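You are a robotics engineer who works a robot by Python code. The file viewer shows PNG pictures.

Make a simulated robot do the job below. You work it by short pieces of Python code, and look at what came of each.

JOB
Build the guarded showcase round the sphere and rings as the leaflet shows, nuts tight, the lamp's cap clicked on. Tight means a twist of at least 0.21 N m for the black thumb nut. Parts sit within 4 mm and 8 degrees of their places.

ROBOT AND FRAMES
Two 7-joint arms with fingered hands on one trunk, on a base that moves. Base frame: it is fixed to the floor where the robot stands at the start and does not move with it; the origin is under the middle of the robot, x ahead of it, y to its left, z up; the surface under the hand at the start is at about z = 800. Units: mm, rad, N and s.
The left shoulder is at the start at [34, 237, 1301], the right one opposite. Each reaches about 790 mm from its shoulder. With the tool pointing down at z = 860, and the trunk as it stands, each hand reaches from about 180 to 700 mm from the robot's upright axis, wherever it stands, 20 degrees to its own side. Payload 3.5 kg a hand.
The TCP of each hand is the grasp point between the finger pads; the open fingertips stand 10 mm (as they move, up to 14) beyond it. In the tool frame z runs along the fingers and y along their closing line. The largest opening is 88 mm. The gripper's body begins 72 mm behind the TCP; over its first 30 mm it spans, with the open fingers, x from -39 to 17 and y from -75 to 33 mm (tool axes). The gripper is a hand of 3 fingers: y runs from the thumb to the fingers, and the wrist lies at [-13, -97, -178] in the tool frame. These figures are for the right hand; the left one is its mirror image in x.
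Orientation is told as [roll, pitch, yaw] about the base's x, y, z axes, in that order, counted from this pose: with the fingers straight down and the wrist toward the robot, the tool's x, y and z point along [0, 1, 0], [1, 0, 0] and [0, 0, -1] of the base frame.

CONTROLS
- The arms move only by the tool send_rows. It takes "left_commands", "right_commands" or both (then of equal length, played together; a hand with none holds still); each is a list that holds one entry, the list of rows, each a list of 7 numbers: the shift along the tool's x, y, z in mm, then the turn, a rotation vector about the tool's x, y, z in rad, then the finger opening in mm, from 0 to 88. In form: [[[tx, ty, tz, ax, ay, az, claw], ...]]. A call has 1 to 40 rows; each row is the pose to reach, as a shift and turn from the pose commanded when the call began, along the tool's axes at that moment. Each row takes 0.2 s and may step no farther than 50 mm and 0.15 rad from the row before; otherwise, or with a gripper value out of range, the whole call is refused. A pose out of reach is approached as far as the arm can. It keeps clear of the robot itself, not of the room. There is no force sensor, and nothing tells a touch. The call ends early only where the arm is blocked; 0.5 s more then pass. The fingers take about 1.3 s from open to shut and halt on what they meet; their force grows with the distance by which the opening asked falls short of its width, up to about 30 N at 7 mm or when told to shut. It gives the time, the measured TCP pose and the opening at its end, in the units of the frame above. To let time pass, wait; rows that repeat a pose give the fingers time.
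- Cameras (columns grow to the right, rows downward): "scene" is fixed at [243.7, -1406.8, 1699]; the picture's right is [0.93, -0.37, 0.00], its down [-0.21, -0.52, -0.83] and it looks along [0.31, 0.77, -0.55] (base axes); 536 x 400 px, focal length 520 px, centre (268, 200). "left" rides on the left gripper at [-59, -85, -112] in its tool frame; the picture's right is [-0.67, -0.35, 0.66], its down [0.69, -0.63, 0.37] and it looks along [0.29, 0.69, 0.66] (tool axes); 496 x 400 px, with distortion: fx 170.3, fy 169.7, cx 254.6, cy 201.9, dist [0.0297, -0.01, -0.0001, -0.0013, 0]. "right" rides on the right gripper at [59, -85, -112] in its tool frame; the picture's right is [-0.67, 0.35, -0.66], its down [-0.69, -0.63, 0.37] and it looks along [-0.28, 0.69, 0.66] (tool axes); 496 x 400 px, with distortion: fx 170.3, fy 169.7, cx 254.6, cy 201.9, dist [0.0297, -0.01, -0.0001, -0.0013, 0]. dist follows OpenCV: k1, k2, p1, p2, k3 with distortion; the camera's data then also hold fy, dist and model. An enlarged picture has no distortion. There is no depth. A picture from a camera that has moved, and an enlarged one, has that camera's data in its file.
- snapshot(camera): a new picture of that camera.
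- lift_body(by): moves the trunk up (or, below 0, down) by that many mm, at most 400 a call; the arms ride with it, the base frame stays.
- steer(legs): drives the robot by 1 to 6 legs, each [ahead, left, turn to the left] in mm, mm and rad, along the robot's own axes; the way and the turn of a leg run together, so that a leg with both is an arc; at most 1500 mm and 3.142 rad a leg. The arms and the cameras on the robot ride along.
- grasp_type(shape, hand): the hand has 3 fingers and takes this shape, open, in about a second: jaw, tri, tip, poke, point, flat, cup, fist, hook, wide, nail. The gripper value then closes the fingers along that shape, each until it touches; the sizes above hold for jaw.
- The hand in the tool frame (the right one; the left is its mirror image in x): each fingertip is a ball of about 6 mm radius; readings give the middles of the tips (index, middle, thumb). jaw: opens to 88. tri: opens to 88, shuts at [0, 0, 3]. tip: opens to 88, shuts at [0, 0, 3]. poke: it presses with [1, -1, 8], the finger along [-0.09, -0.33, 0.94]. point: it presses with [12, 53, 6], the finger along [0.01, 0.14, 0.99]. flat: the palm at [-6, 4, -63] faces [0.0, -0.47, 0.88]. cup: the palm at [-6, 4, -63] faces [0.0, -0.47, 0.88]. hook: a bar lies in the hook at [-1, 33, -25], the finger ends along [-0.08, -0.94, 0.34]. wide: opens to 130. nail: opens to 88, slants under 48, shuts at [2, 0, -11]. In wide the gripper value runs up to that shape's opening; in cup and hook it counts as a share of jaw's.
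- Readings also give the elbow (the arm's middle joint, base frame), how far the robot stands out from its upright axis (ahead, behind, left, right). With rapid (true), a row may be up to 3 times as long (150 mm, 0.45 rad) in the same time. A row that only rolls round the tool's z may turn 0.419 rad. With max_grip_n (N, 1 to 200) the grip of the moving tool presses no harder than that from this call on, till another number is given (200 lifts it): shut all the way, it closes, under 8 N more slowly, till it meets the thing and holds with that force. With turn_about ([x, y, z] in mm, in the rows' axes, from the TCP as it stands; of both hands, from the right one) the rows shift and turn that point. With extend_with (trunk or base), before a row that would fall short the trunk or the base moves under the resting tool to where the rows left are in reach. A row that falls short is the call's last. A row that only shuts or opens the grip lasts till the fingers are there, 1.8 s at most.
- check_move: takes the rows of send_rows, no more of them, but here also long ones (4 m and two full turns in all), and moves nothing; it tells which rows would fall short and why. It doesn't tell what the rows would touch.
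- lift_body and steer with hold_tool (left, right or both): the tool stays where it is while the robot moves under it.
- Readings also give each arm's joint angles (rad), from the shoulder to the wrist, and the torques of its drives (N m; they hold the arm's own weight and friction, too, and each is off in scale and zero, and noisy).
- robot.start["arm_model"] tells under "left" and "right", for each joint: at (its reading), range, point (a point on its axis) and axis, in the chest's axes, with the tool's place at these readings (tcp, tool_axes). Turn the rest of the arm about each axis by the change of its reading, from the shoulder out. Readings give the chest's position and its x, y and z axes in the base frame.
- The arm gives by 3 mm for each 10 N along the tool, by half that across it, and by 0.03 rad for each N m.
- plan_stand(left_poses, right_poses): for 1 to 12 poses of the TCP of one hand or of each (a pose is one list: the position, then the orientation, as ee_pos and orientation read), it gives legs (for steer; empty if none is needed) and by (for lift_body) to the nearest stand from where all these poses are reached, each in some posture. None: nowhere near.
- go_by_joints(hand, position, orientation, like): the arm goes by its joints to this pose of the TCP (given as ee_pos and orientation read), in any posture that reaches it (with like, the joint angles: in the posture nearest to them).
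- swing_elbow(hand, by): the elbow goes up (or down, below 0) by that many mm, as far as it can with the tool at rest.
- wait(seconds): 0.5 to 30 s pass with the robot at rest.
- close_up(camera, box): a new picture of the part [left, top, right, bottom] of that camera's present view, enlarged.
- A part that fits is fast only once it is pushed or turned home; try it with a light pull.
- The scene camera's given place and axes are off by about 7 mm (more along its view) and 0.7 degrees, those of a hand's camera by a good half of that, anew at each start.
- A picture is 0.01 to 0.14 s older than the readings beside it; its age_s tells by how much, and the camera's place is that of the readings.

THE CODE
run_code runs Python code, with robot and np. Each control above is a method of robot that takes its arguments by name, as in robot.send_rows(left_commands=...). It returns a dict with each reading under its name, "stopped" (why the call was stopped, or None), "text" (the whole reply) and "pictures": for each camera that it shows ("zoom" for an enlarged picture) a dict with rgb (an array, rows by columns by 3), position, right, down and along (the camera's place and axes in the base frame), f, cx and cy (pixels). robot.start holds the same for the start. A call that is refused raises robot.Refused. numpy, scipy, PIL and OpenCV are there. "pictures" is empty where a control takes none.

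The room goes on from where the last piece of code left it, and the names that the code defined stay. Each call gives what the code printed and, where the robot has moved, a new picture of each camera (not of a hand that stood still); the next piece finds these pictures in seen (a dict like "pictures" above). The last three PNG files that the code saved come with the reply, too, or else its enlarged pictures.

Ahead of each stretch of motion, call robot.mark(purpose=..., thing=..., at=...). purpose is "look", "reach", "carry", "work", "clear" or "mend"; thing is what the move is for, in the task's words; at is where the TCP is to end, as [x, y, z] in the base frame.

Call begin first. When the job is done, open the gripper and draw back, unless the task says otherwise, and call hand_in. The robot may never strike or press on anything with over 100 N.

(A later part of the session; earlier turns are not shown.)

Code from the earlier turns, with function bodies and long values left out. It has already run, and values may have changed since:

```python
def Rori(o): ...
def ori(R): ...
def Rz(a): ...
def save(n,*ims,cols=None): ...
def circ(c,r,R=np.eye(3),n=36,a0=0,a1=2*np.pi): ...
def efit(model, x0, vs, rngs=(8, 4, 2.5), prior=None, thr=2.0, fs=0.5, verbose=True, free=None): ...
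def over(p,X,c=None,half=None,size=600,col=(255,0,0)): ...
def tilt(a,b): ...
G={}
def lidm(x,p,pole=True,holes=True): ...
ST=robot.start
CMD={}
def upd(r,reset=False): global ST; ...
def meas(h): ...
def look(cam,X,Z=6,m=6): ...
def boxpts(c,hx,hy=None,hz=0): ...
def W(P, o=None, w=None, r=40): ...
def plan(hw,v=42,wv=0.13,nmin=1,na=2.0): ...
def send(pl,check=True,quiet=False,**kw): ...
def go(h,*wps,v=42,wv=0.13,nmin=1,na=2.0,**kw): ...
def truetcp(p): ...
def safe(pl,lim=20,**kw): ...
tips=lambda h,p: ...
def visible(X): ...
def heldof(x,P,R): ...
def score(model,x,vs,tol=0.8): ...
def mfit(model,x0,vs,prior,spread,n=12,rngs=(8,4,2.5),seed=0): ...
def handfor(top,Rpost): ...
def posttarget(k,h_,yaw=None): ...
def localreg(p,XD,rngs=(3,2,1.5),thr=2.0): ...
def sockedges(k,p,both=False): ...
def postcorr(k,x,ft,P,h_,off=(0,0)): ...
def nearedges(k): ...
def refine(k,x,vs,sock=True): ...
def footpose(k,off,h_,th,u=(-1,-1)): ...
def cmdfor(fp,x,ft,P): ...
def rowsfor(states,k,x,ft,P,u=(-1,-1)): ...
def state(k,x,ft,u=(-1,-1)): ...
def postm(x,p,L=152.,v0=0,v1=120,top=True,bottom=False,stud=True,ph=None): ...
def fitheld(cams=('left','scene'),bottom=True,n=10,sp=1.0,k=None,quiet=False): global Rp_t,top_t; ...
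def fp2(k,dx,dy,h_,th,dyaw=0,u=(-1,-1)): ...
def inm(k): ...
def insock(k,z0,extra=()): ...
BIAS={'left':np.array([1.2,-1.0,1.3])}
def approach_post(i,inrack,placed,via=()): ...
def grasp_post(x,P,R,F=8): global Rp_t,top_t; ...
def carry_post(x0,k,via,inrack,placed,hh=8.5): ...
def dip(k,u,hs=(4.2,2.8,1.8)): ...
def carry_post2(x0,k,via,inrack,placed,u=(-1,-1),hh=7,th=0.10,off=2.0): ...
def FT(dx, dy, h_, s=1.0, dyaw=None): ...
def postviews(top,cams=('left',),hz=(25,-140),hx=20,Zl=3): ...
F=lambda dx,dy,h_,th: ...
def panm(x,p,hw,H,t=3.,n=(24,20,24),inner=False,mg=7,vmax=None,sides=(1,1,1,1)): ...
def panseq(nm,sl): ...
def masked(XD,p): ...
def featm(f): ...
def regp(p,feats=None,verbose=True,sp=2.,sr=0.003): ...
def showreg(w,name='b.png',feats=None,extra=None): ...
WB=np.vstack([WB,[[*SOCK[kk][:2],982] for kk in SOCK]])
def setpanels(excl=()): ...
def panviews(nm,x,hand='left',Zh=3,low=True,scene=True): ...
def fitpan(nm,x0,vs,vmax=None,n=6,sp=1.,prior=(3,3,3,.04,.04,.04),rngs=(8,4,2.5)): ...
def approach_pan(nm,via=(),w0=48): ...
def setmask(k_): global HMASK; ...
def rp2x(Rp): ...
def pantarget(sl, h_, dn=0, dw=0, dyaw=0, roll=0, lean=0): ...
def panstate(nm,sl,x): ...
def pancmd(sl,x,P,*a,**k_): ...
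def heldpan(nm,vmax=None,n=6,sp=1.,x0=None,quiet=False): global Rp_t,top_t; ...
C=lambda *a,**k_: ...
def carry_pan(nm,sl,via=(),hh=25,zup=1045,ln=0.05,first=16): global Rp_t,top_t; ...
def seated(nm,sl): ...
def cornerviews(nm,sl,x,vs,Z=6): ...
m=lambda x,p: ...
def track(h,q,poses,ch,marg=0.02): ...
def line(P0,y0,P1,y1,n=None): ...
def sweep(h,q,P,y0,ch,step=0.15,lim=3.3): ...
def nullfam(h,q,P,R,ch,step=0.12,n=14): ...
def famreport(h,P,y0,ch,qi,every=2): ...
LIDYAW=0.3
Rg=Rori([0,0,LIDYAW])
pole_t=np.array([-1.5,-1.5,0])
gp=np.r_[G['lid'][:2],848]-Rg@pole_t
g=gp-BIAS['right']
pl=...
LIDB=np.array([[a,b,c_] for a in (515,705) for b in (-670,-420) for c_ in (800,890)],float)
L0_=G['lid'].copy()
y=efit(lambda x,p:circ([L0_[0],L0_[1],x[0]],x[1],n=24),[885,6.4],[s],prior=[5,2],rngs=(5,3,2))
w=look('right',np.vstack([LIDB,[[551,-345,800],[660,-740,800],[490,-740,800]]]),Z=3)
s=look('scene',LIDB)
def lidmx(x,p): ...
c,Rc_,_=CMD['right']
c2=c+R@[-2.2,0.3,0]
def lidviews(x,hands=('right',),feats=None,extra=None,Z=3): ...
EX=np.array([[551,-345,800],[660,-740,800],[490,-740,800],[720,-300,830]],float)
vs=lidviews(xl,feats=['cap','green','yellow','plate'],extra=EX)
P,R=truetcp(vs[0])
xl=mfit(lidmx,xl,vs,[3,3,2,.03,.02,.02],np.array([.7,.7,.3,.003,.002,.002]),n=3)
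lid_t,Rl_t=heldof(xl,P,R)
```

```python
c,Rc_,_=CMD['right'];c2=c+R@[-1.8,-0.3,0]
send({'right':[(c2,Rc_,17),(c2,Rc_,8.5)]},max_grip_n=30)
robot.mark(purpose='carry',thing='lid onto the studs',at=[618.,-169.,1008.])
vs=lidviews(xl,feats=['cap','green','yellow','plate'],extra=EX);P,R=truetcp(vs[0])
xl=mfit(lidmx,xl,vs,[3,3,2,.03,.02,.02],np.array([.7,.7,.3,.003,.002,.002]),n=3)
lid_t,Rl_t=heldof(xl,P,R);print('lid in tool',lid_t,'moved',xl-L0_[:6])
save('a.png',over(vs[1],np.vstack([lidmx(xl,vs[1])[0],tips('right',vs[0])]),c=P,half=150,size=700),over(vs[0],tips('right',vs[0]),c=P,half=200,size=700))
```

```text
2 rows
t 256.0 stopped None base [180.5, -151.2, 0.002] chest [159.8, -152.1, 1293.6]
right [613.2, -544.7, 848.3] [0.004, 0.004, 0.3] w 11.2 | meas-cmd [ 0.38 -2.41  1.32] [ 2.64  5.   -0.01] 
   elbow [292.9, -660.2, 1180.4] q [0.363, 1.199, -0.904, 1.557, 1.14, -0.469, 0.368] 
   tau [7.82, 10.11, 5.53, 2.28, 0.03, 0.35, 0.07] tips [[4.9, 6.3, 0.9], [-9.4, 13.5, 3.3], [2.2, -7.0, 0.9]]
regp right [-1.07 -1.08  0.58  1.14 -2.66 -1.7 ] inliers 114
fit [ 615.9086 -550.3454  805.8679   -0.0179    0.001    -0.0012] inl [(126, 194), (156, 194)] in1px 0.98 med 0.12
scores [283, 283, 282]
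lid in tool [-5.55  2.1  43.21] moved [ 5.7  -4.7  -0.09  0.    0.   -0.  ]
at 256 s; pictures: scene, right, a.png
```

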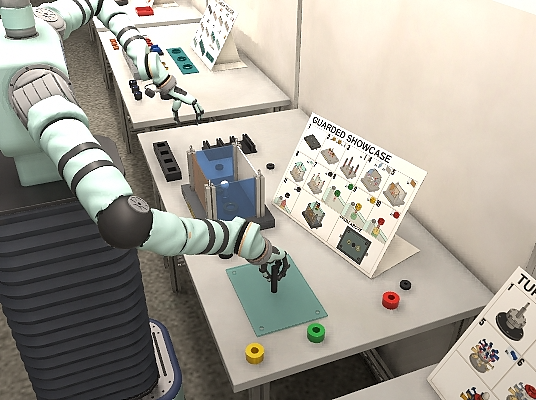

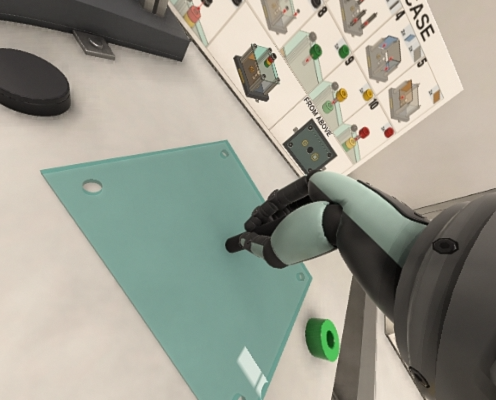

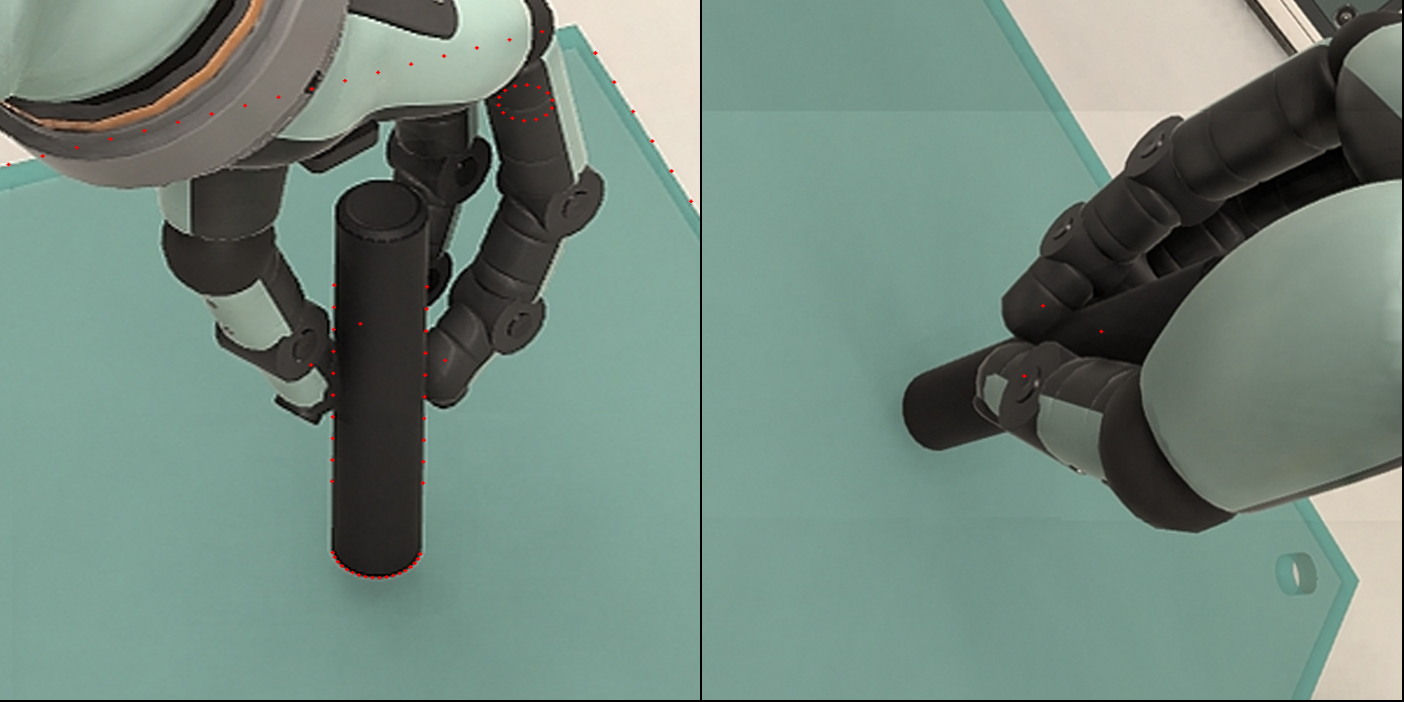

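```python
vs=lidviews(xl,feats=['cap','green','yellow','plate'],extra=EX);P,R=truetcp(vs[0])
xl2=mfit(lidmx,xl,vs,[3,3,2,.03,.02,.02],np.array([.7,.7,.3,.003,.002,.002]),n=3)
print('since last',xl2-xl,heldof(xl2,P,R)[0])
z=look('right',boxpts(P,30),Z=6);z['dp']=vs[0]['dp']
g_=lambda im:np.clip((im/255.)**0.55*255,0,255).astype(np.uint8)
save('a.png',g_(over(vs[1],np.vstack([tips('right',vs[0])]),c=P,half=110,size=800)),g_(over(z,tips('right',vs[0]),c=P,half=220,size=800)))
print([k_ for k_ in ST.keys()]);print(robot.start['text'][:3000])
```

```text
regp right [-1.05 -1.04  0.6   1.01 -2.54 -1.76] inliers 112
fit [ 615.8995 -550.3379  805.8584   -0.0181    0.001    -0.0015] inl [(131, 194), (159, 194)] in1px 0.97 med 0.13
scores [284, 280, 280]
since last [-0.01  0.01 -0.01 -0.   -0.   -0.  ] [-5.55  2.09 43.23]
['stopped', 'text', 't', 'left_ee_pos', 'left_orientation', 'left_width', 'left_shape', 'left_fingertips', 'left_joint angles', 'left_joint torques', 'left_elbow', 'right_ee_pos', 'right_orientation', 'right_width', 'right_shape', 'right_fingertips', 'right_joint angles', 'right_joint torques', 'right_elbow', "right joints allow a turn about the tool's z of", 'trunk travel left (down, up)', 'robot x, y, heading', 'stands out', 'chest position', 'chest axes', 'pictures']
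t: 0.0
left_ee_pos: [541.9, 144.4, 1222.7]
left_orientation: [0.0, 0.001, -0.002]
left_width: 87.7
left_shape: jaw
left_fingertips: [[-5.1, 48.6, 2.3], [8.0, 50.6, 3.2], [-0.3, -50.3, 0.3]]
left_joint angles: [1.051, 0.03, 0.11, 1.714, 1.225, -2.855, 1.44]
left_joint torques: [17.63, 1.96, 0.46, 2.33, -0.17, 0.14, 0.15]
left_elbow: [300.4, 196.7, 1158.0]
right_ee_pos: [433.2, -284.4, 1051.4]
right_orientation: [0.0, 0.001, -0.002]
right_width: 87.8
right_shape: jaw
right_fingertips: [[4.9, 49.6, 1.9], [-8.0, 49.8, 3.4], [-0.2, -50.9, 0.0]]
right_joint angles: [0.305, 0.346, 0.108, 2.187, 1.159, -2.288, 1.016]
right_joint torques: [8.31, 4.11, 1.94, 3.63, -0.03, 0.11, 0.02]
right_elbow: [135.5, -340.0, 1029.3]
trunk travel left (down, up): [-366.0, 89.0]
robot x, y, heading: [-0.4, 0.2, -0.004]
stands out: [606.0, 230.0, 307.0, 401.0]
chest position: [-20.0, -0.4, 1290.6]
chest axes: [[0.9997, 0.0, -0.0247], [0.0, 1.0, 0.0007], [0.0247, -0.0007, 0.9997]]
at 256 s; pictures: a.png
```

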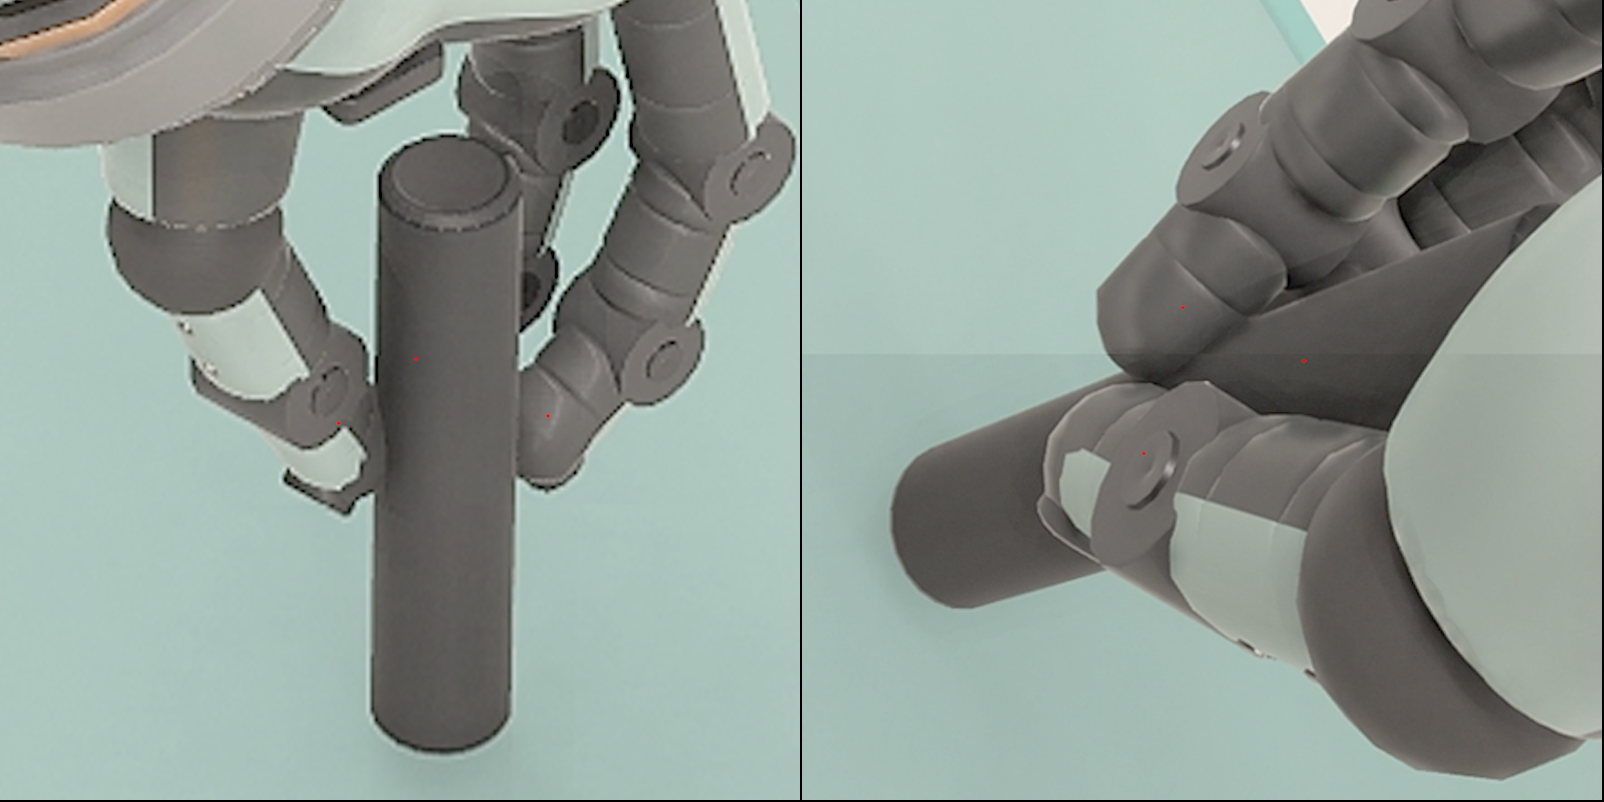

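```python
def heldlid(feats=None,extra=None,hands=('right',),n=5,sp=1.,fig=True):
    global lid_t,Rl_t
    P,R=meas('right');x0=np.array([*(P+R@lid_t),*rp2x(R@Rl_t)])
    vs=lidviews(x0,hands,feats,extra);P,R=truetcp(vs[0]);x0=np.array([*(P+R@lid_t),*rp2x(R@Rl_t)])
    x=mfit(lidmx,x0,vs,[4,4,3,.05,.05,.05],sp*np.array([1,1,1,.008,.012,.012]),n=n,rngs=(12,6,2.5))
    lid_t,Rl_t=heldof(x,P,R);ax=Rl_t[:,2];pole=lid_t+ax*(3-lid_t[2])/ax[2]
    print('t',ST['t'],'lid in tool',lid_t,'pole at tips',pole,'tilt',x[4:6]*1e3,'yaw',x[3]);print('   tips',ST['right_fingertips'])
    if fig: save('a.png',*[over(p,visible(lidmx(x,p)[0]),c=x[:3],half=min(p['f']*170/np.linalg.norm(x[:3]-p['position']),520),size=640) for p in vs])
    return x,P,R,vs
xl=xl2;lid_t,Rl_t=heldof(xl,P,R)
c,Rc_,_=CMD['right']
go('right',W(c+[0,0,10],Rc_,8.5),v=6,na=1)
FT_=['cap','green','yellow','plate']
xl,P,R,vs=heldlid(FT_,EX,sp=1.5,n=8)
upd(robot.wait(seconds=1.5))
xl,P,R,vs=heldlid(FT_,EX)
```

```text
3 rows
t 257.1 stopped None base [180.5, -151.2, 0.002] chest [159.9, -152.2, 1293.6]
right [615.1, -543.3, 857.9] [0.006, 0.005, 0.3] w 9.9 | meas-cmd [ 2.28 -1.01  0.92] [ 4.25  6.55 -0.02] 
   elbow [290.5, -665.8, 1185.7] q [0.37, 1.22, -0.895, 1.587, 1.148, -0.494, 0.389] 
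   tau [9.69, 10.4, 6.11, 1.66, 0.05, 0.5, -0.02] tips [[5.3, 7.4, 1.2], [-10.4, 12.8, 4.0], [0.1, -7.7, 2.6]]
regp right [-0.76 -0.87 -0.65  0.02 -1.81 -0.37] inliers 119
fit [ 616.5177 -547.71    815.0823    0.0284    0.0555    0.0307] inl [(95, 194), (160, 194)] in1px 0.92 med 0.24
scores [229, 222, 217, 131, 85, 72, 45, 25]
t 257.1 lid in tool [-4.17  1.   42.33] pole at tips [-6.4   1.38  3.  ] tilt [55.51 30.72] yaw 0.02835387055610287
   tips [[5.3, 7.4, 1.2], [-10.4, 12.8, 4.0], [0.1, -7.7, 2.6]]
regp right [-0.75 -0.86 -0.64 -0.03 -1.68 -0.5 ] inliers 120
fit [ 616.5592 -549.3221  813.3758    0.0421    0.0206   -0.0003] inl [(123, 194), (160, 194)] in1px 0.99 med 0.13
scores [294, 290, 287, 286, 285]
t 258.6 lid in tool [-5.75  0.68 43.72] pole at tips [-6.33  0.28  3.  ] tilt [20.62 -0.34] yaw 0.042080350702319795
   tips [[5.0, 8.9, 2.3], [-10.4, 12.8, 4.0], [0.0, -10.1, 3.0]]
at 259 s; pictures: scene, right, a.png
```

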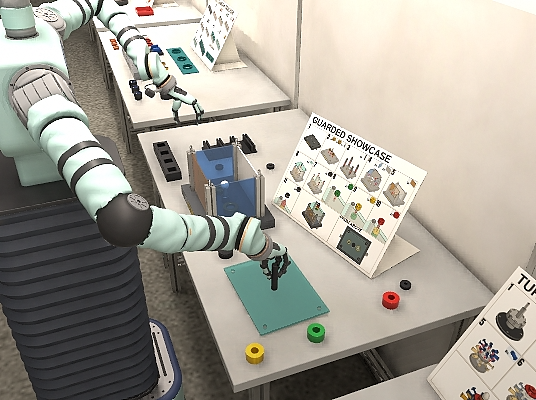

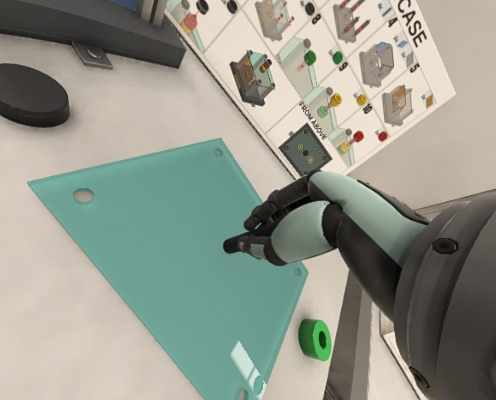

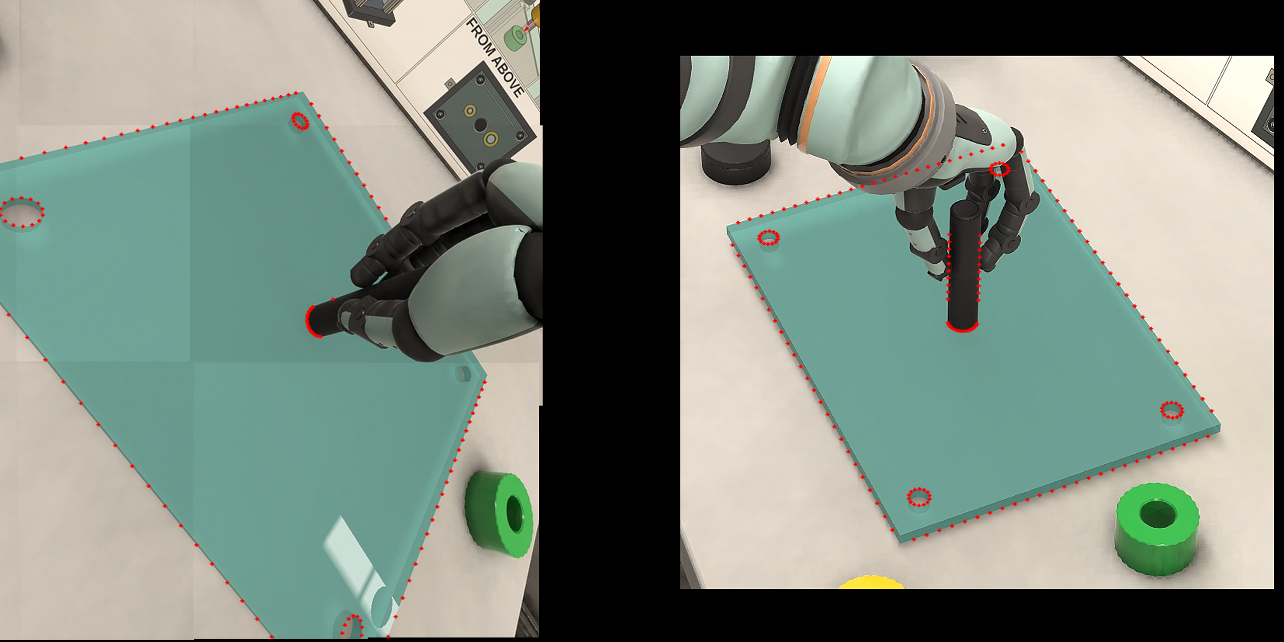

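```python
robot.mark(purpose='mend',thing='lid, grip on its pole',at=[615.,-548.,846.])
c,Rc_,_=CMD['right'];c1=c+[0,0,-8.5]
go('right',W(c1,Rc_,8.5),v=6,na=1)
c2=c1+R@[-5.2,0.8,0]+[0,0,-3]
send({'right':[(c1,Rc_,21),(c2,Rc_,21)]},max_grip_n=6)
xl,P,R,vs=heldlid(FT_,EX,sp=2.5,n=12)
```

```text
3 rows
t 259.7 stopped None base [180.5, -151.2, 0.002] chest [159.5, -151.7, 1292.8]
right [613.9, -544.7, 853.0] [0.004, 0.004, 0.3] w 9.1 | meas-cmd [ 1.08 -2.41  4.52] [ 2.64  5.   -0.01] 
   elbow [291.4, -660.8, 1183.4] q [0.37, 1.206, -0.901, 1.567, 1.145, -0.482, 0.377] 
   tau [5.65, 8.55, 4.05, 1.18, -0.07, -0.17, -0.02] tips [[4.8, 5.6, 1.9], [-8.8, 12.5, 4.2], [1.6, -8.4, 1.8]]
2 rows
t 261.3 stopped None base [180.5, -151.2, 0.002] chest [159.4, -151.2, 1292.1]
right [616.6, -547.8, 846.4] [0.006, 0.004, 0.3] w 21.8 | meas-cmd [ 1.48 -0.77  0.95] [ 4.55  5.59 -0.01] 
   elbow [294.0, -660.5, 1182.0] q [0.379, 1.199, -0.918, 1.536, 1.175, -0.459, 0.333] 
   tau [7.67, 10.78, 5.2, 1.67, -0.07, 0.16, 0.05] tips [[5.2, 16.2, 3.3], [-10.4, 16.0, 2.7], [0.1, -16.5, 2.1]]
regp right [-1.11  0.85  1.48  2.28 -3.34 -0.1 ] inliers 113
fit [ 615.8559 -550.2238  805.9395    0.1262    0.0014   -0.0017] inl [(123, 194), (160, 194)] in1px 0.98 med 0.14
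scores [285, 282, 280, 83, 82, 69, 68, 61, 46, 41, 36, 18]
t 261.3 lid in tool [-3.67 -1.04 42.18] pole at tips [-3.42 -1.13  3.  ] tilt [ 1.39 -1.72] yaw 0.1261748764126048
   tips [[5.2, 16.2, 3.3], [-10.4, 16.0, 2.7], [0.1, -16.5, 2.1]]
at 261 s; pictures: scene, right, a.png
```

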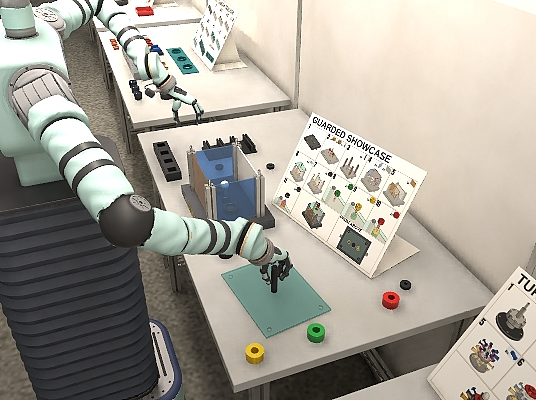

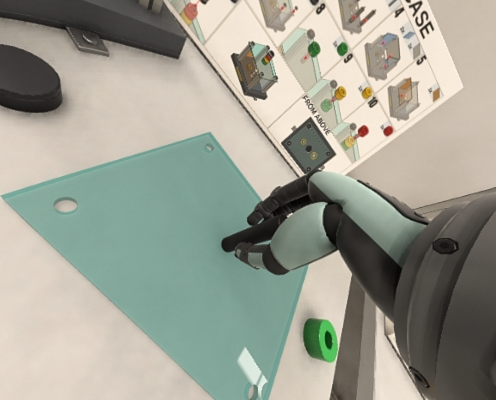

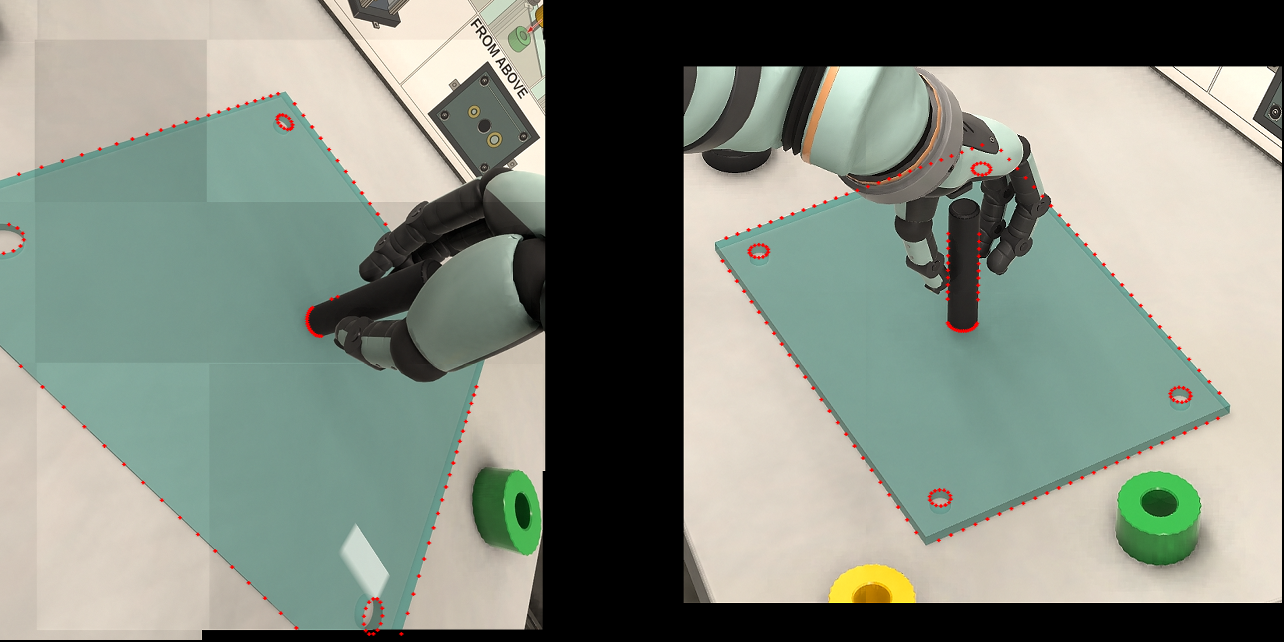

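```python
c,Rc_,_=CMD['right'];c2=c+R@[-2.4,-0.5,0]
send({'right':[(c2,Rc_,17),(c2,Rc_,9.5)]},max_grip_n=6)
xl,P,R,vs=heldlid(FT_,EX,sp=1,n=5)
```

```text
2 rows
t 262.8 stopped None base [180.5, -151.2, 0.002] chest [159.2, -150.9, 1292.1]
right [615.7, -550.6, 845.3] [0.006, 0.005, 0.3] w 13.3 | meas-cmd [ 0.35 -1.13 -0.14] [ 4.25  6.55 -0.02] 
   elbow [292.8, -657.2, 1183.1] q [0.382, 1.203, -0.925, 1.527, 1.192, -0.45, 0.314] 
   tau [8.22, 10.13, 4.93, 1.11, 0.02, 0.16, -0.01] tips [[4.7, 14.0, 2.8], [-9.1, 11.3, 3.3], [0.3, -12.6, 1.7]]
regp right [-1.02 -0.52 -0.12  1.07 -3.52 -1.81] inliers 114
fit [ 615.8544 -550.2237  805.9538    0.1264    0.001    -0.0016] inl [(129, 194), (150, 194)] in1px 0.98 med 0.13
scores [286, 282, 281, 280, 89]
t 262.8 lid in tool [ 0.43  1.12 39.54] pole at tips [0.63 1.01 3.  ] tilt [ 1.02 -1.64] yaw 0.12638121853853143
   tips [[4.7, 14.0, 2.8], [-9.1, 11.3, 3.3], [0.3, -12.6, 1.7]]
at 263 s; pictures: scene, right, a.png
```

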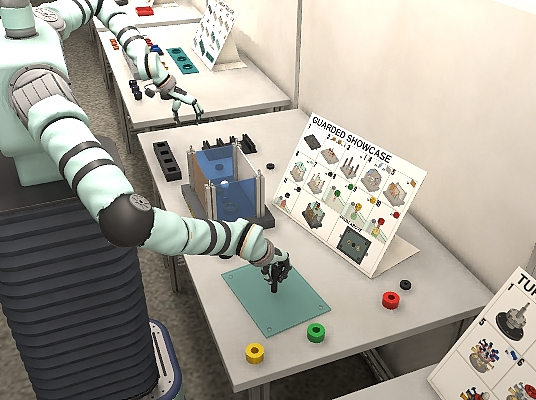

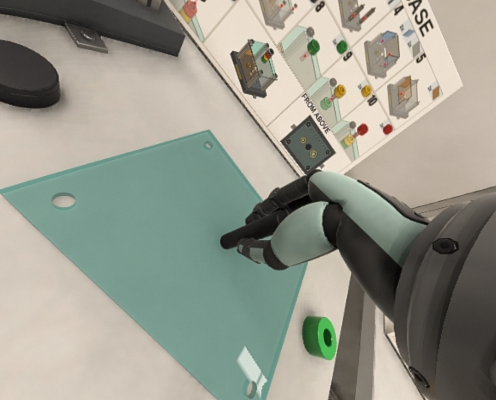

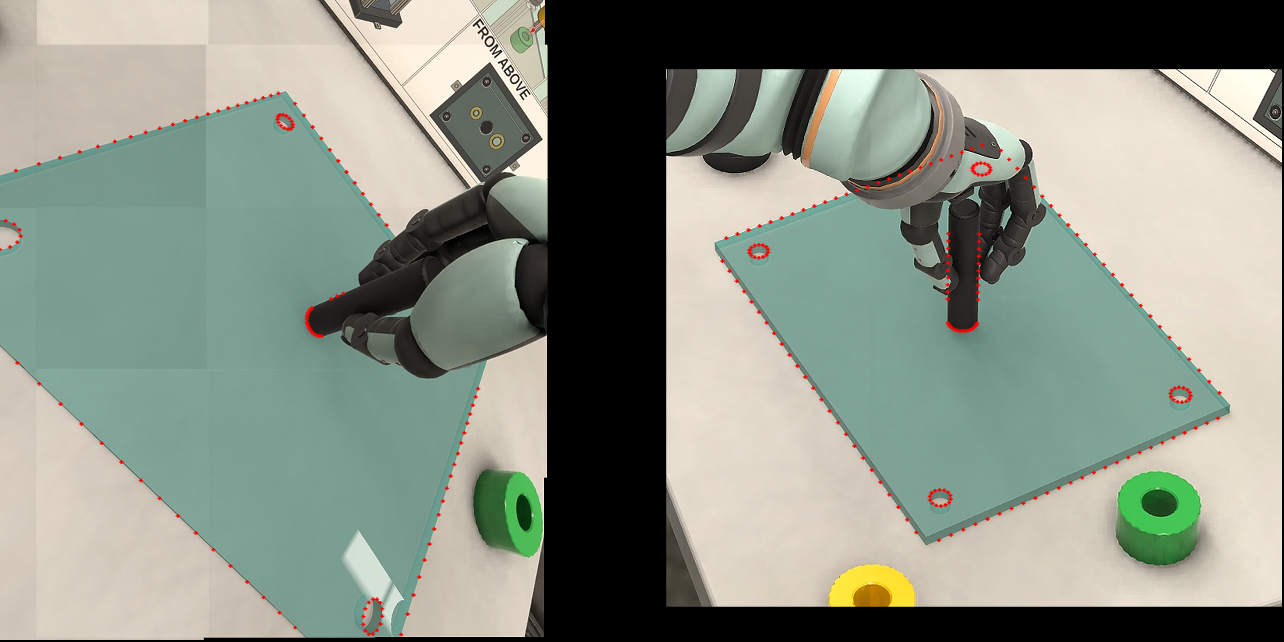

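```python
robot.mark(purpose='carry',thing='lid onto the studs',at=[618.,-169.,1008.])
c,Rc_,_=CMD['right']
go('right',W(c+[0,0,7],Rc_,9.5,3),W(c+[0,0,14],Rz(-0.07)@Rc_,9.5),v=6,wv=0.03,na=1.2)
xl,P,R,vs=heldlid(FT_,EX,sp=2,n=10)
```

```text
5 rows
t 264.3 stopped None base [180.5, -151.2, 0.002] chest [159.6, -151.4, 1292.1]
right [615.9, -552.3, 860.3] [0.001, 0.005, 0.23] w 12.4 | meas-cmd [ 0.55 -2.83  0.86] [-0.17  5.1  -0.  ] 
   elbow [284.4, -660.9, 1181.6] q [0.335, 1.213, -0.845, 1.597, 1.066, -0.532, 0.513] 
   tau [9.16, 10.79, 6.18, 1.78, 0.0, 0.49, 0.01] tips [[4.4, 13.7, 3.4], [-9.6, 9.5, 2.5], [0.3, -10.8, 2.1]]
regp right [-1.58  0.65 -0.83  2.97 -2.12  0.67] inliers 115
fit [ 615.3119 -551.6492  809.6754    0.1029    0.0338    0.0033] inl [(106, 194), (106, 194)] in1px 0.80 med 0.43
scores [166, 95, 76, 76, 72, 68, 68, 58, 57, 52]
t 264.3 lid in tool [-0.72  0.73 49.88] pole at tips [-2.14  0.41  3.  ] tilt [33.77  3.29] yaw 0.10289725129381824
   tips [[4.4, 13.7, 3.4], [-9.6, 9.5, 2.5], [0.3, -10.8, 2.1]]
at 264 s; pictures: scene, right, a.png
```

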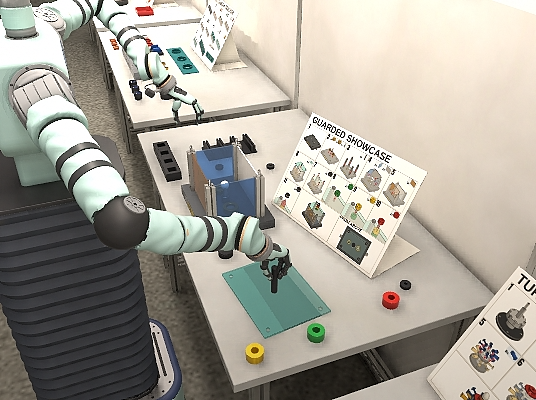

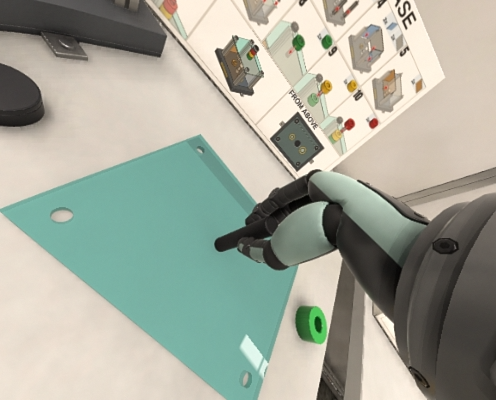

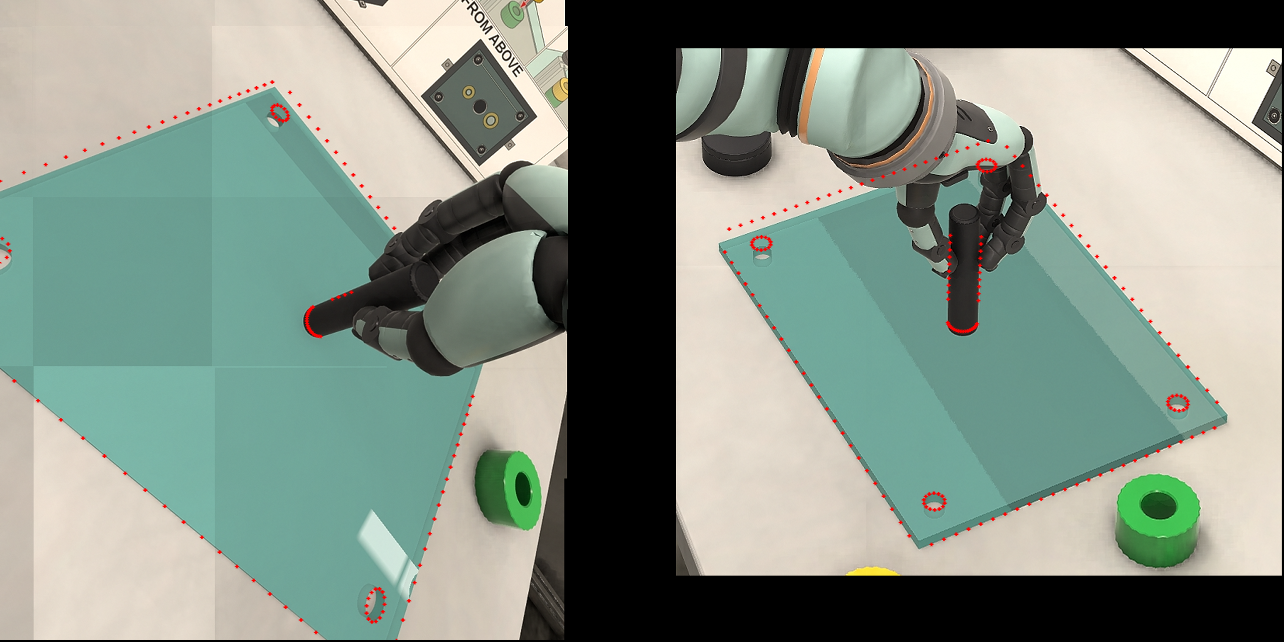

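```python
x0=np.array([615.85,-550.2,805.95,0.11,0,0]);xl=mfit(lidmx,x0,vs,[3,3,2,.05,.02,.02],np.array([.7,.7,.3,.02,.002,.002]),n=8);print(heldof(xl,P,R)[0])
c,Rc_,_=CMD['right']
go('right',W(c+[0,0,-12],Rc_,9.5),v=7,na=1)
c,Rc_,_=CMD['right']
send({'right':[(c,Rc_,9.5)]*2},max_grip_n=14)
P,R=meas('right');lid_t,Rl_t=heldof(xl,P,R)
xl,P,R,vs=heldlid(FT_,EX,sp=1.5,n=8)
```

```text
fit [ 615.4877 -551.6234  806.0304    0.1025    0.0013   -0.0008] inl [(175, 194), (163, 194)] in1px 0.97 med 0.17
scores [344, 343, 342, 341, 334, 324, 309, 70]
[-0.75  0.91 53.53]
3 rows
t 265.1 stopped None base [180.5, -151.2, 0.002] chest [158.5, -151.0, 1293.2]
right [616.8, -552.0, 853.7] [0.003, -0.002, 0.231] w 12.1 | meas-cmd [ 1.45 -2.53  6.26] [ 3.38 -1.26  1.  ] 
   elbow [288.2, -659.8, 1177.7] q [0.34, 1.194, -0.855, 1.562, 1.07, -0.513, 0.487] 
   tau [5.63, 9.19, 3.95, 0.52, -0.28, -0.22, -0.03] tips [[5.1, 12.0, 2.3], [-9.1, 8.1, 1.9], [0.3, -10.8, 2.1]]
2 rows
t 265.9 stopped None base [180.5, -151.2, 0.002] chest [158.0, -151.0, 1293.2]
right [616.5, -551.6, 853.4] [0.003, -0.002, 0.231] w 10.9 | meas-cmd [ 1.15 -2.13  5.96] [ 3.38 -1.26  1.  ] 
   elbow [287.6, -659.4, 1178.9] q [0.34, 1.19, -0.853, 1.562, 1.066, -0.515, 0.489] 
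   tau [5.83, 8.48, 3.89, 1.17, -0.11, -0.15, 0.0] tips [[5.1, 12.0, 2.3], [-9.1, 8.1, 1.9], [-0.4, -9.8, 2.6]]
regp right [-1.26 -0.11 -0.62  1.04 -2.63  0.5 ] inliers 107
fit [ 616.4605 -551.3882  806.0563    0.1016    0.0012   -0.0012] inl [(138, 194), (154, 194)] in1px 0.97 med 0.14
scores [278, 276, 276, 276, 274, 273, 272, 268]
t 265.9 lid in tool [-0.21  0.7  46.94] pole at tips [-0.1   0.85  3.  ] tilt [ 1.19 -1.19] yaw 0.10164868563119385
   tips [[5.1, 12.0, 2.3], [-9.1, 8.1, 1.9], [-0.4, -9.8, 2.6]]
at 266 s; pictures: scene, right, a.png
```

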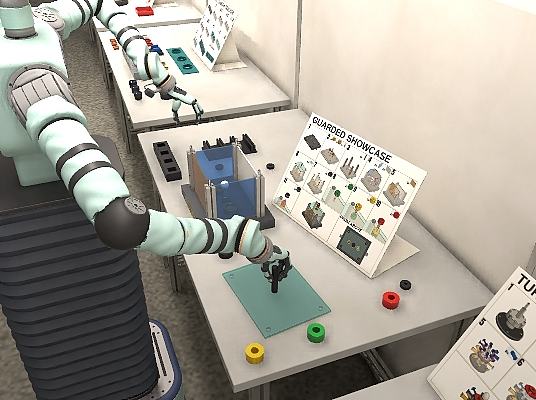

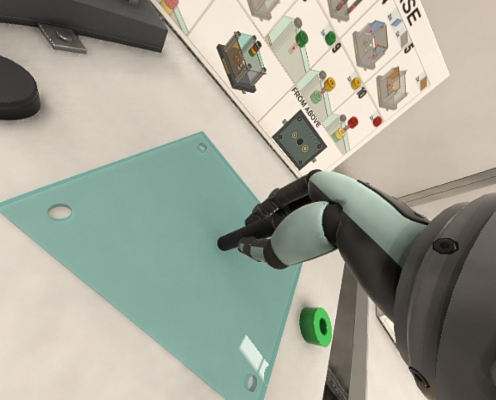

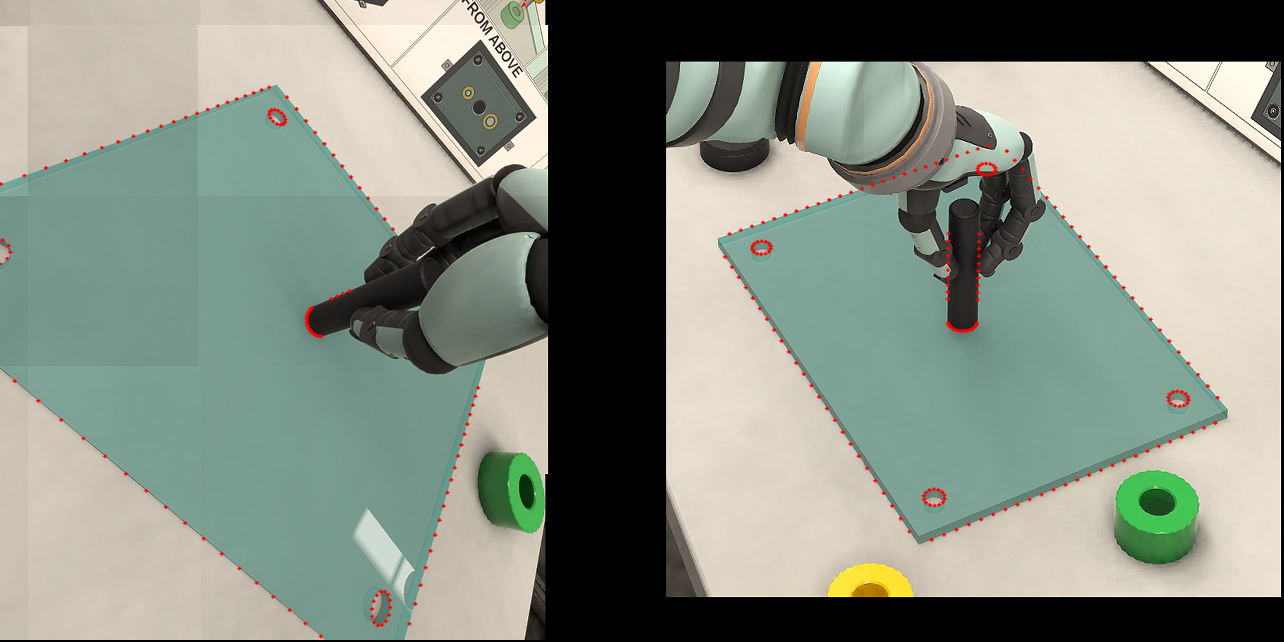

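```python
c,Rc_,_=CMD['right']
go('right',W(c+[0,0,11],Rc_,9.5,3),W(c+[0,0,18],Rz(-0.06)@Rc_,9.5),v=6,wv=0.03,na=1.2)
xl,P,R,vs=heldlid(FT_,EX,sp=2.5,n=14)
```

```text
5 rows
t 267.4 stopped None base [180.5, -151.2, 0.002] chest [160.8, -153.3, 1292.3]
right [616.5, -551.4, 865.0] [0.002, 0.003, 0.168] w 9.1 | meas-cmd [ 1.15 -1.93 -0.44] [ 1.47  3.29 -2.  ] 
   elbow [283.5, -662.3, 1180.2] q [0.304, 1.203, -0.787, 1.632, 0.99, -0.602, 0.649] 
   tau [8.47, 10.39, 6.47, 2.39, -0.15, 0.49, 0.05] tips [[4.9, 11.7, 3.7], [-8.5, 8.9, 2.5], [-0.2, -11.0, 2.4]]
regp right [-0.1  -1.08 -0.19  2.23 -0.46 -0.56] inliers 112
fit [ 616.8797 -552.8304  816.8739    0.0592   -0.0342   -0.0082] inl [(132, 194), (112, 194)] in1px 0.77 med 0.22
scores [185, 184, 184, 183, 182, 179, 177, 157, 114, 92, 86, 81, 75, 56]
t 267.4 lid in tool [-0.81  0.46 47.88] pole at tips [0.95 0.26 3.  ] tilt [-34.19  -8.19] yaw 0.05921505746904347
   tips [[4.9, 11.7, 3.7], [-8.5, 8.9, 2.5], [-0.2, -11.0, 2.4]]
at 267 s; pictures: scene, right, a.png
```

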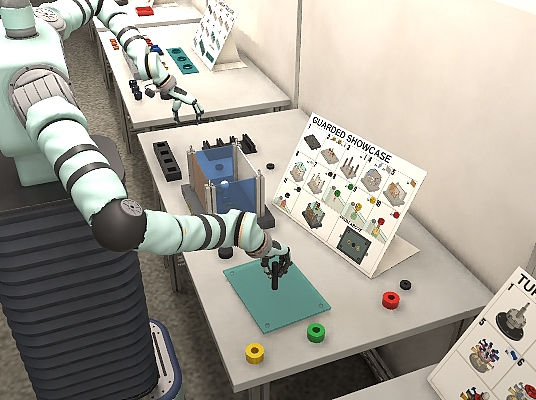

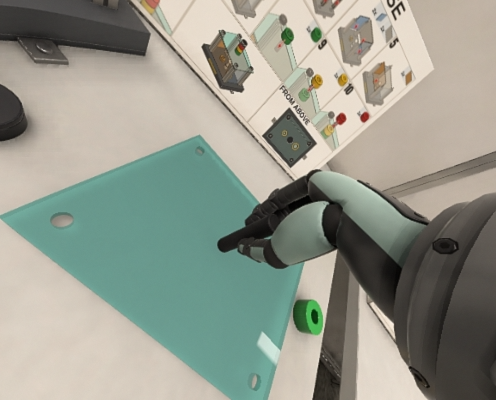

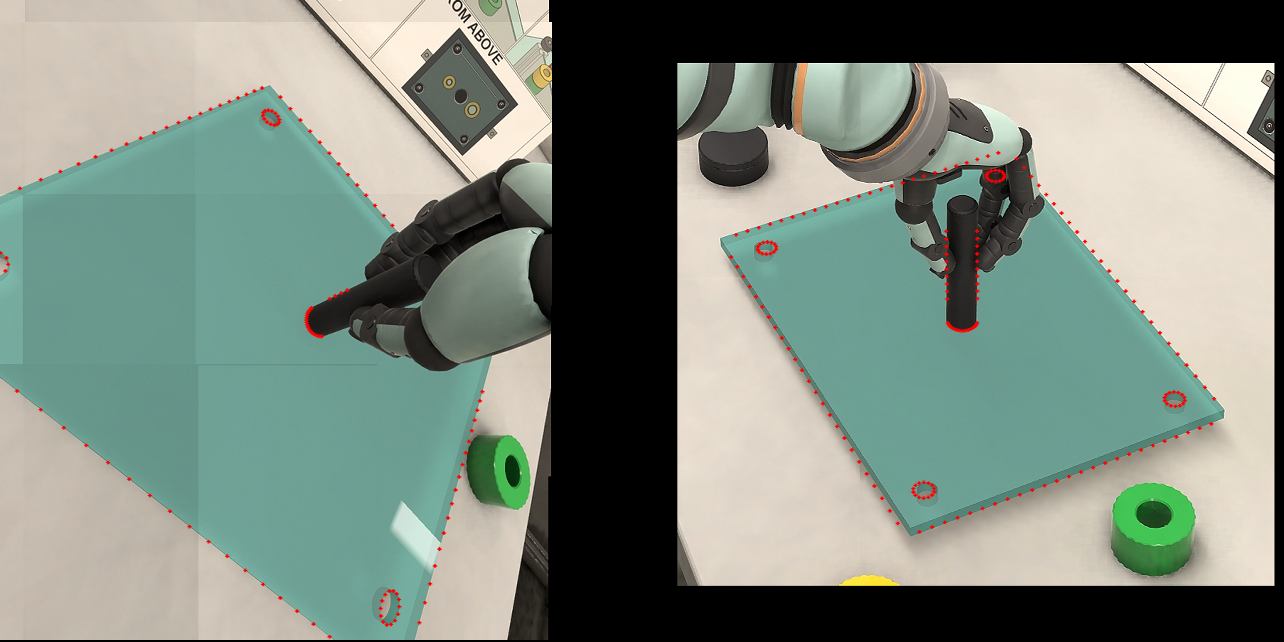

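```python
xl,P,R,vs=heldlid(FT_,EX,sp=2,n=14)
```

```text
regp right [-0.1  -1.07 -0.19  2.16 -0.53 -0.51] inliers 110
fit [ 616.8891 -552.8043  816.876     0.0592   -0.0344   -0.0083] inl [(131, 194), (113, 194)] in1px 0.80 med 0.21
scores [189, 189, 189, 189, 188, 188, 187, 187, 187, 186, 186, 126, 117, 115]
t 267.4 lid in tool [-0.8   0.46 47.89] pole at tips [0.97 0.25 3.  ] tilt [-34.37  -8.29] yaw 0.05924467034648748
   tips [[4.9, 11.7, 3.7], [-8.5, 8.9, 2.5], [-0.2, -11.0, 2.4]]
at 267 s; pictures: a.png
```

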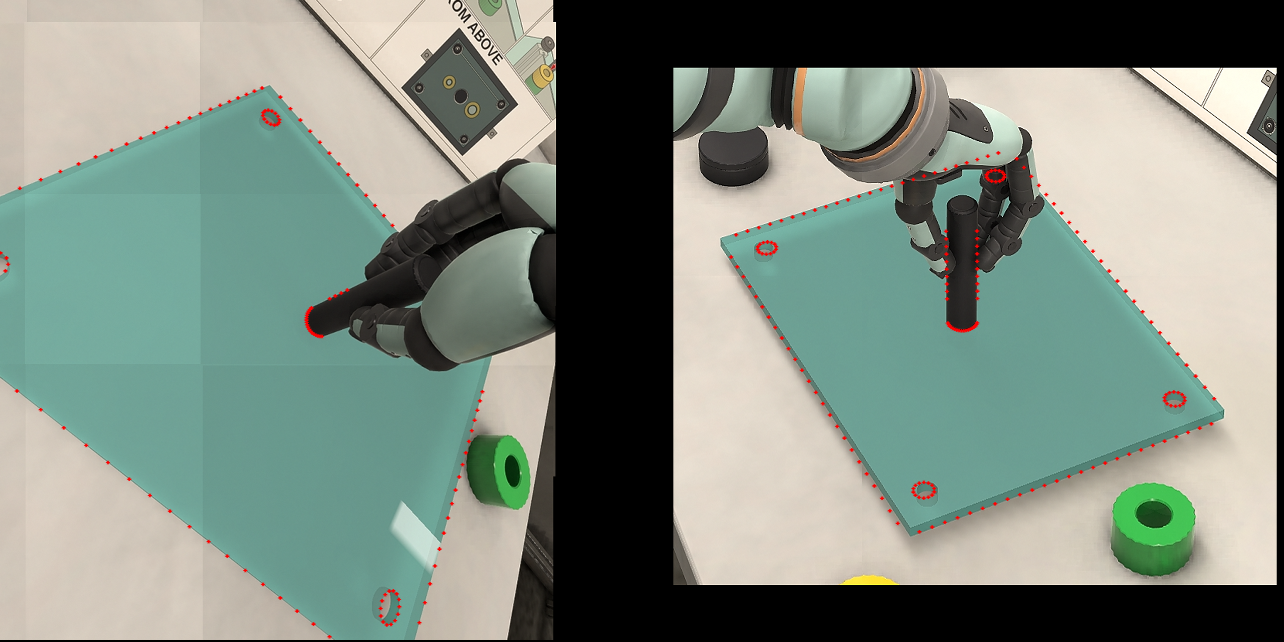

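```python
def fitlid(x0,vs,grid=0.03,ny=(0,),top=4):
    c=[]
    for dy in ny:
      for a in(-1,0,1):
        for b in(-1,0,1):
            xi=np.array(x0,float);xi[3]+=dy;xi[4]+=a*grid;xi[5]+=b*grid
            piv=x0[:3]+tilt(x0[4],x0[5])[:,2]*45;xi[:3]=piv-tilt(xi[4],xi[5])[:,2]*45
            try: y=efit(lidmx,xi,vs,prior=[4,4,3,.05,.05,.05],rngs=(16,10,5,2.5),verbose=False);c.append((score(lidmx,y,vs),y))
            except Exception as e: pass
    c.sort(key=lambda r:-r[0]);print('scores',[r[0] for r in c[:8]]);return efit(lidmx,c[0][1],vs,prior=[4,4,3,.05,.05,.05],rngs=(3,2))
def heldlid(feats=None,extra=None,hands=('right',),grid=0.03,ny=(0,),fig=True,vs=None):
    global lid_t,Rl_t
    P,R=meas('right');x0=np.array([*(P+R@lid_t),*rp2x(R@Rl_t)])
    vs=vs or lidviews(x0,hands,feats,extra);P,R=truetcp(vs[0]);x0=np.array([*(P+R@lid_t),*rp2x(R@Rl_t)])
    x=fitlid(x0,vs,grid,ny)
    lid_t,Rl_t=heldof(x,P,R);ax=Rl_t[:,2];pole=lid_t+ax*(3-lid_t[2])/ax[2]
    print('t',ST['t'],'lid in tool',lid_t,'pole at tips',pole,'tilt',x[4:6]*1e3,'yaw',x[3]);print('   tips',ST['right_fingertips'])
    if fig: save('a.png',*[over(p,visible(lidmx(x,p)[0]),c=x[:3],half=min(p['f']*170/np.linalg.norm(x[:3]-p['position']),520),size=640) for p in vs])
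    return x,P,R,vs
xl,P,R,vs=heldlid(vs=vs,ny=(-0.03,0,0.03))
```

```text
scores [192, 192, 192, 191, 191, 191, 191, 191]
fit [ 616.8904 -552.8085  816.8774    0.0592   -0.0343   -0.0082] inl [(131, 194), (115, 194)] in1px 0.80 med 0.21
t 267.4 lid in tool [-0.8   0.46 47.88] pole at tips [0.96 0.26 3.  ] tilt [-34.28  -8.16] yaw 0.059244929944910235
   tips [[4.9, 11.7, 3.7], [-8.5, 8.9, 2.5], [-0.2, -11.0, 2.4]]
at 267 s; pictures: a.png
```

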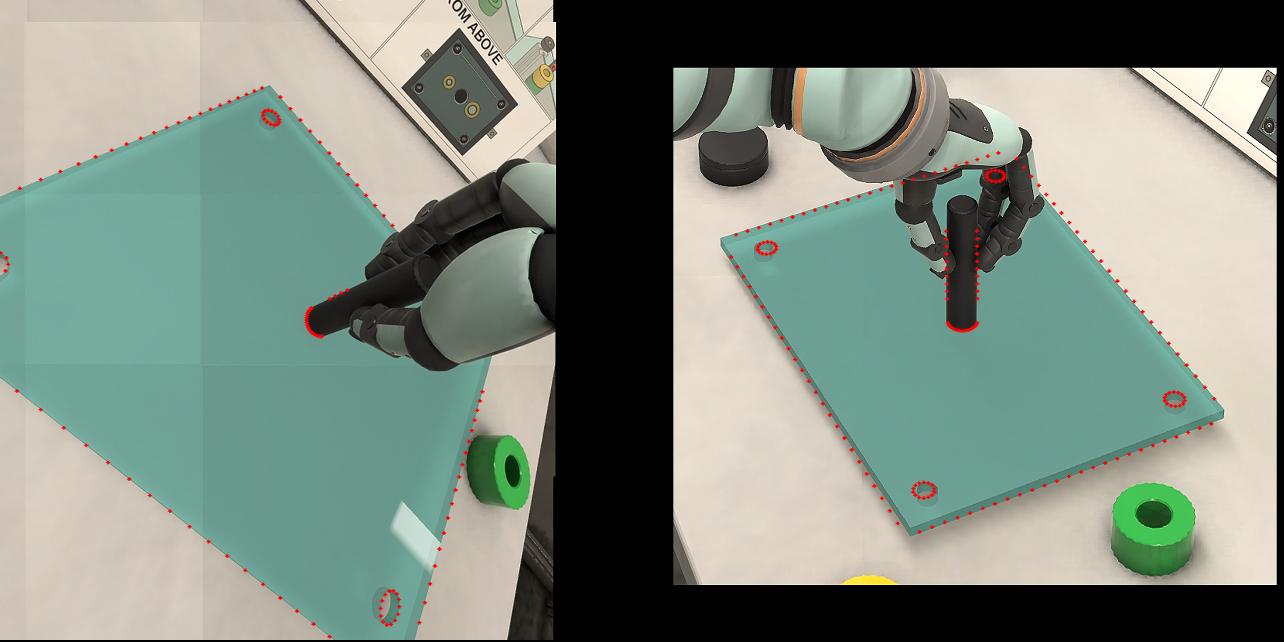

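```python
for p in vs:
    y=fitlid(xl,[p],0.03,(-0.03,0,0.03))
for cam in('scene','right'):
    r=robot.snapshot(camera=cam);print(cam,{k_:v for k_,v in r['pictures'][cam].items() if k_ not in('rgb','position','right','down','along')},r['taken'],r['text'][:200])
```

```text
scores [139, 139, 139, 139, 138, 138, 138, 138]
fit [ 616.8958 -552.8412  816.8525    0.0591   -0.0339   -0.0075] inl [(136, 194)] in1px 1.00 med 0.09
scores [166, 165, 165, 165, 165, 165, 165, 165]
fit [ 616.3715 -552.4274  817.0038    0.0783   -0.0273    0.0061] inl [(170, 194)] in1px 0.98 med 0.07
scene {'f': 520.5, 'cx': 268.0, 'cy': 200.0, 'age_s': 0.078}  taken
right {'f': 170.3, 'cx': 254.6, 'cy': 201.9, 'fy': 169.7, 'dist': array([ 0.03, -0.01, -0.  , -0.  ,  0.  ]), 'model': 'radial', 'age_s': 0.024}  taken
at 267 s; pictures: none, as the robot has not moved
```

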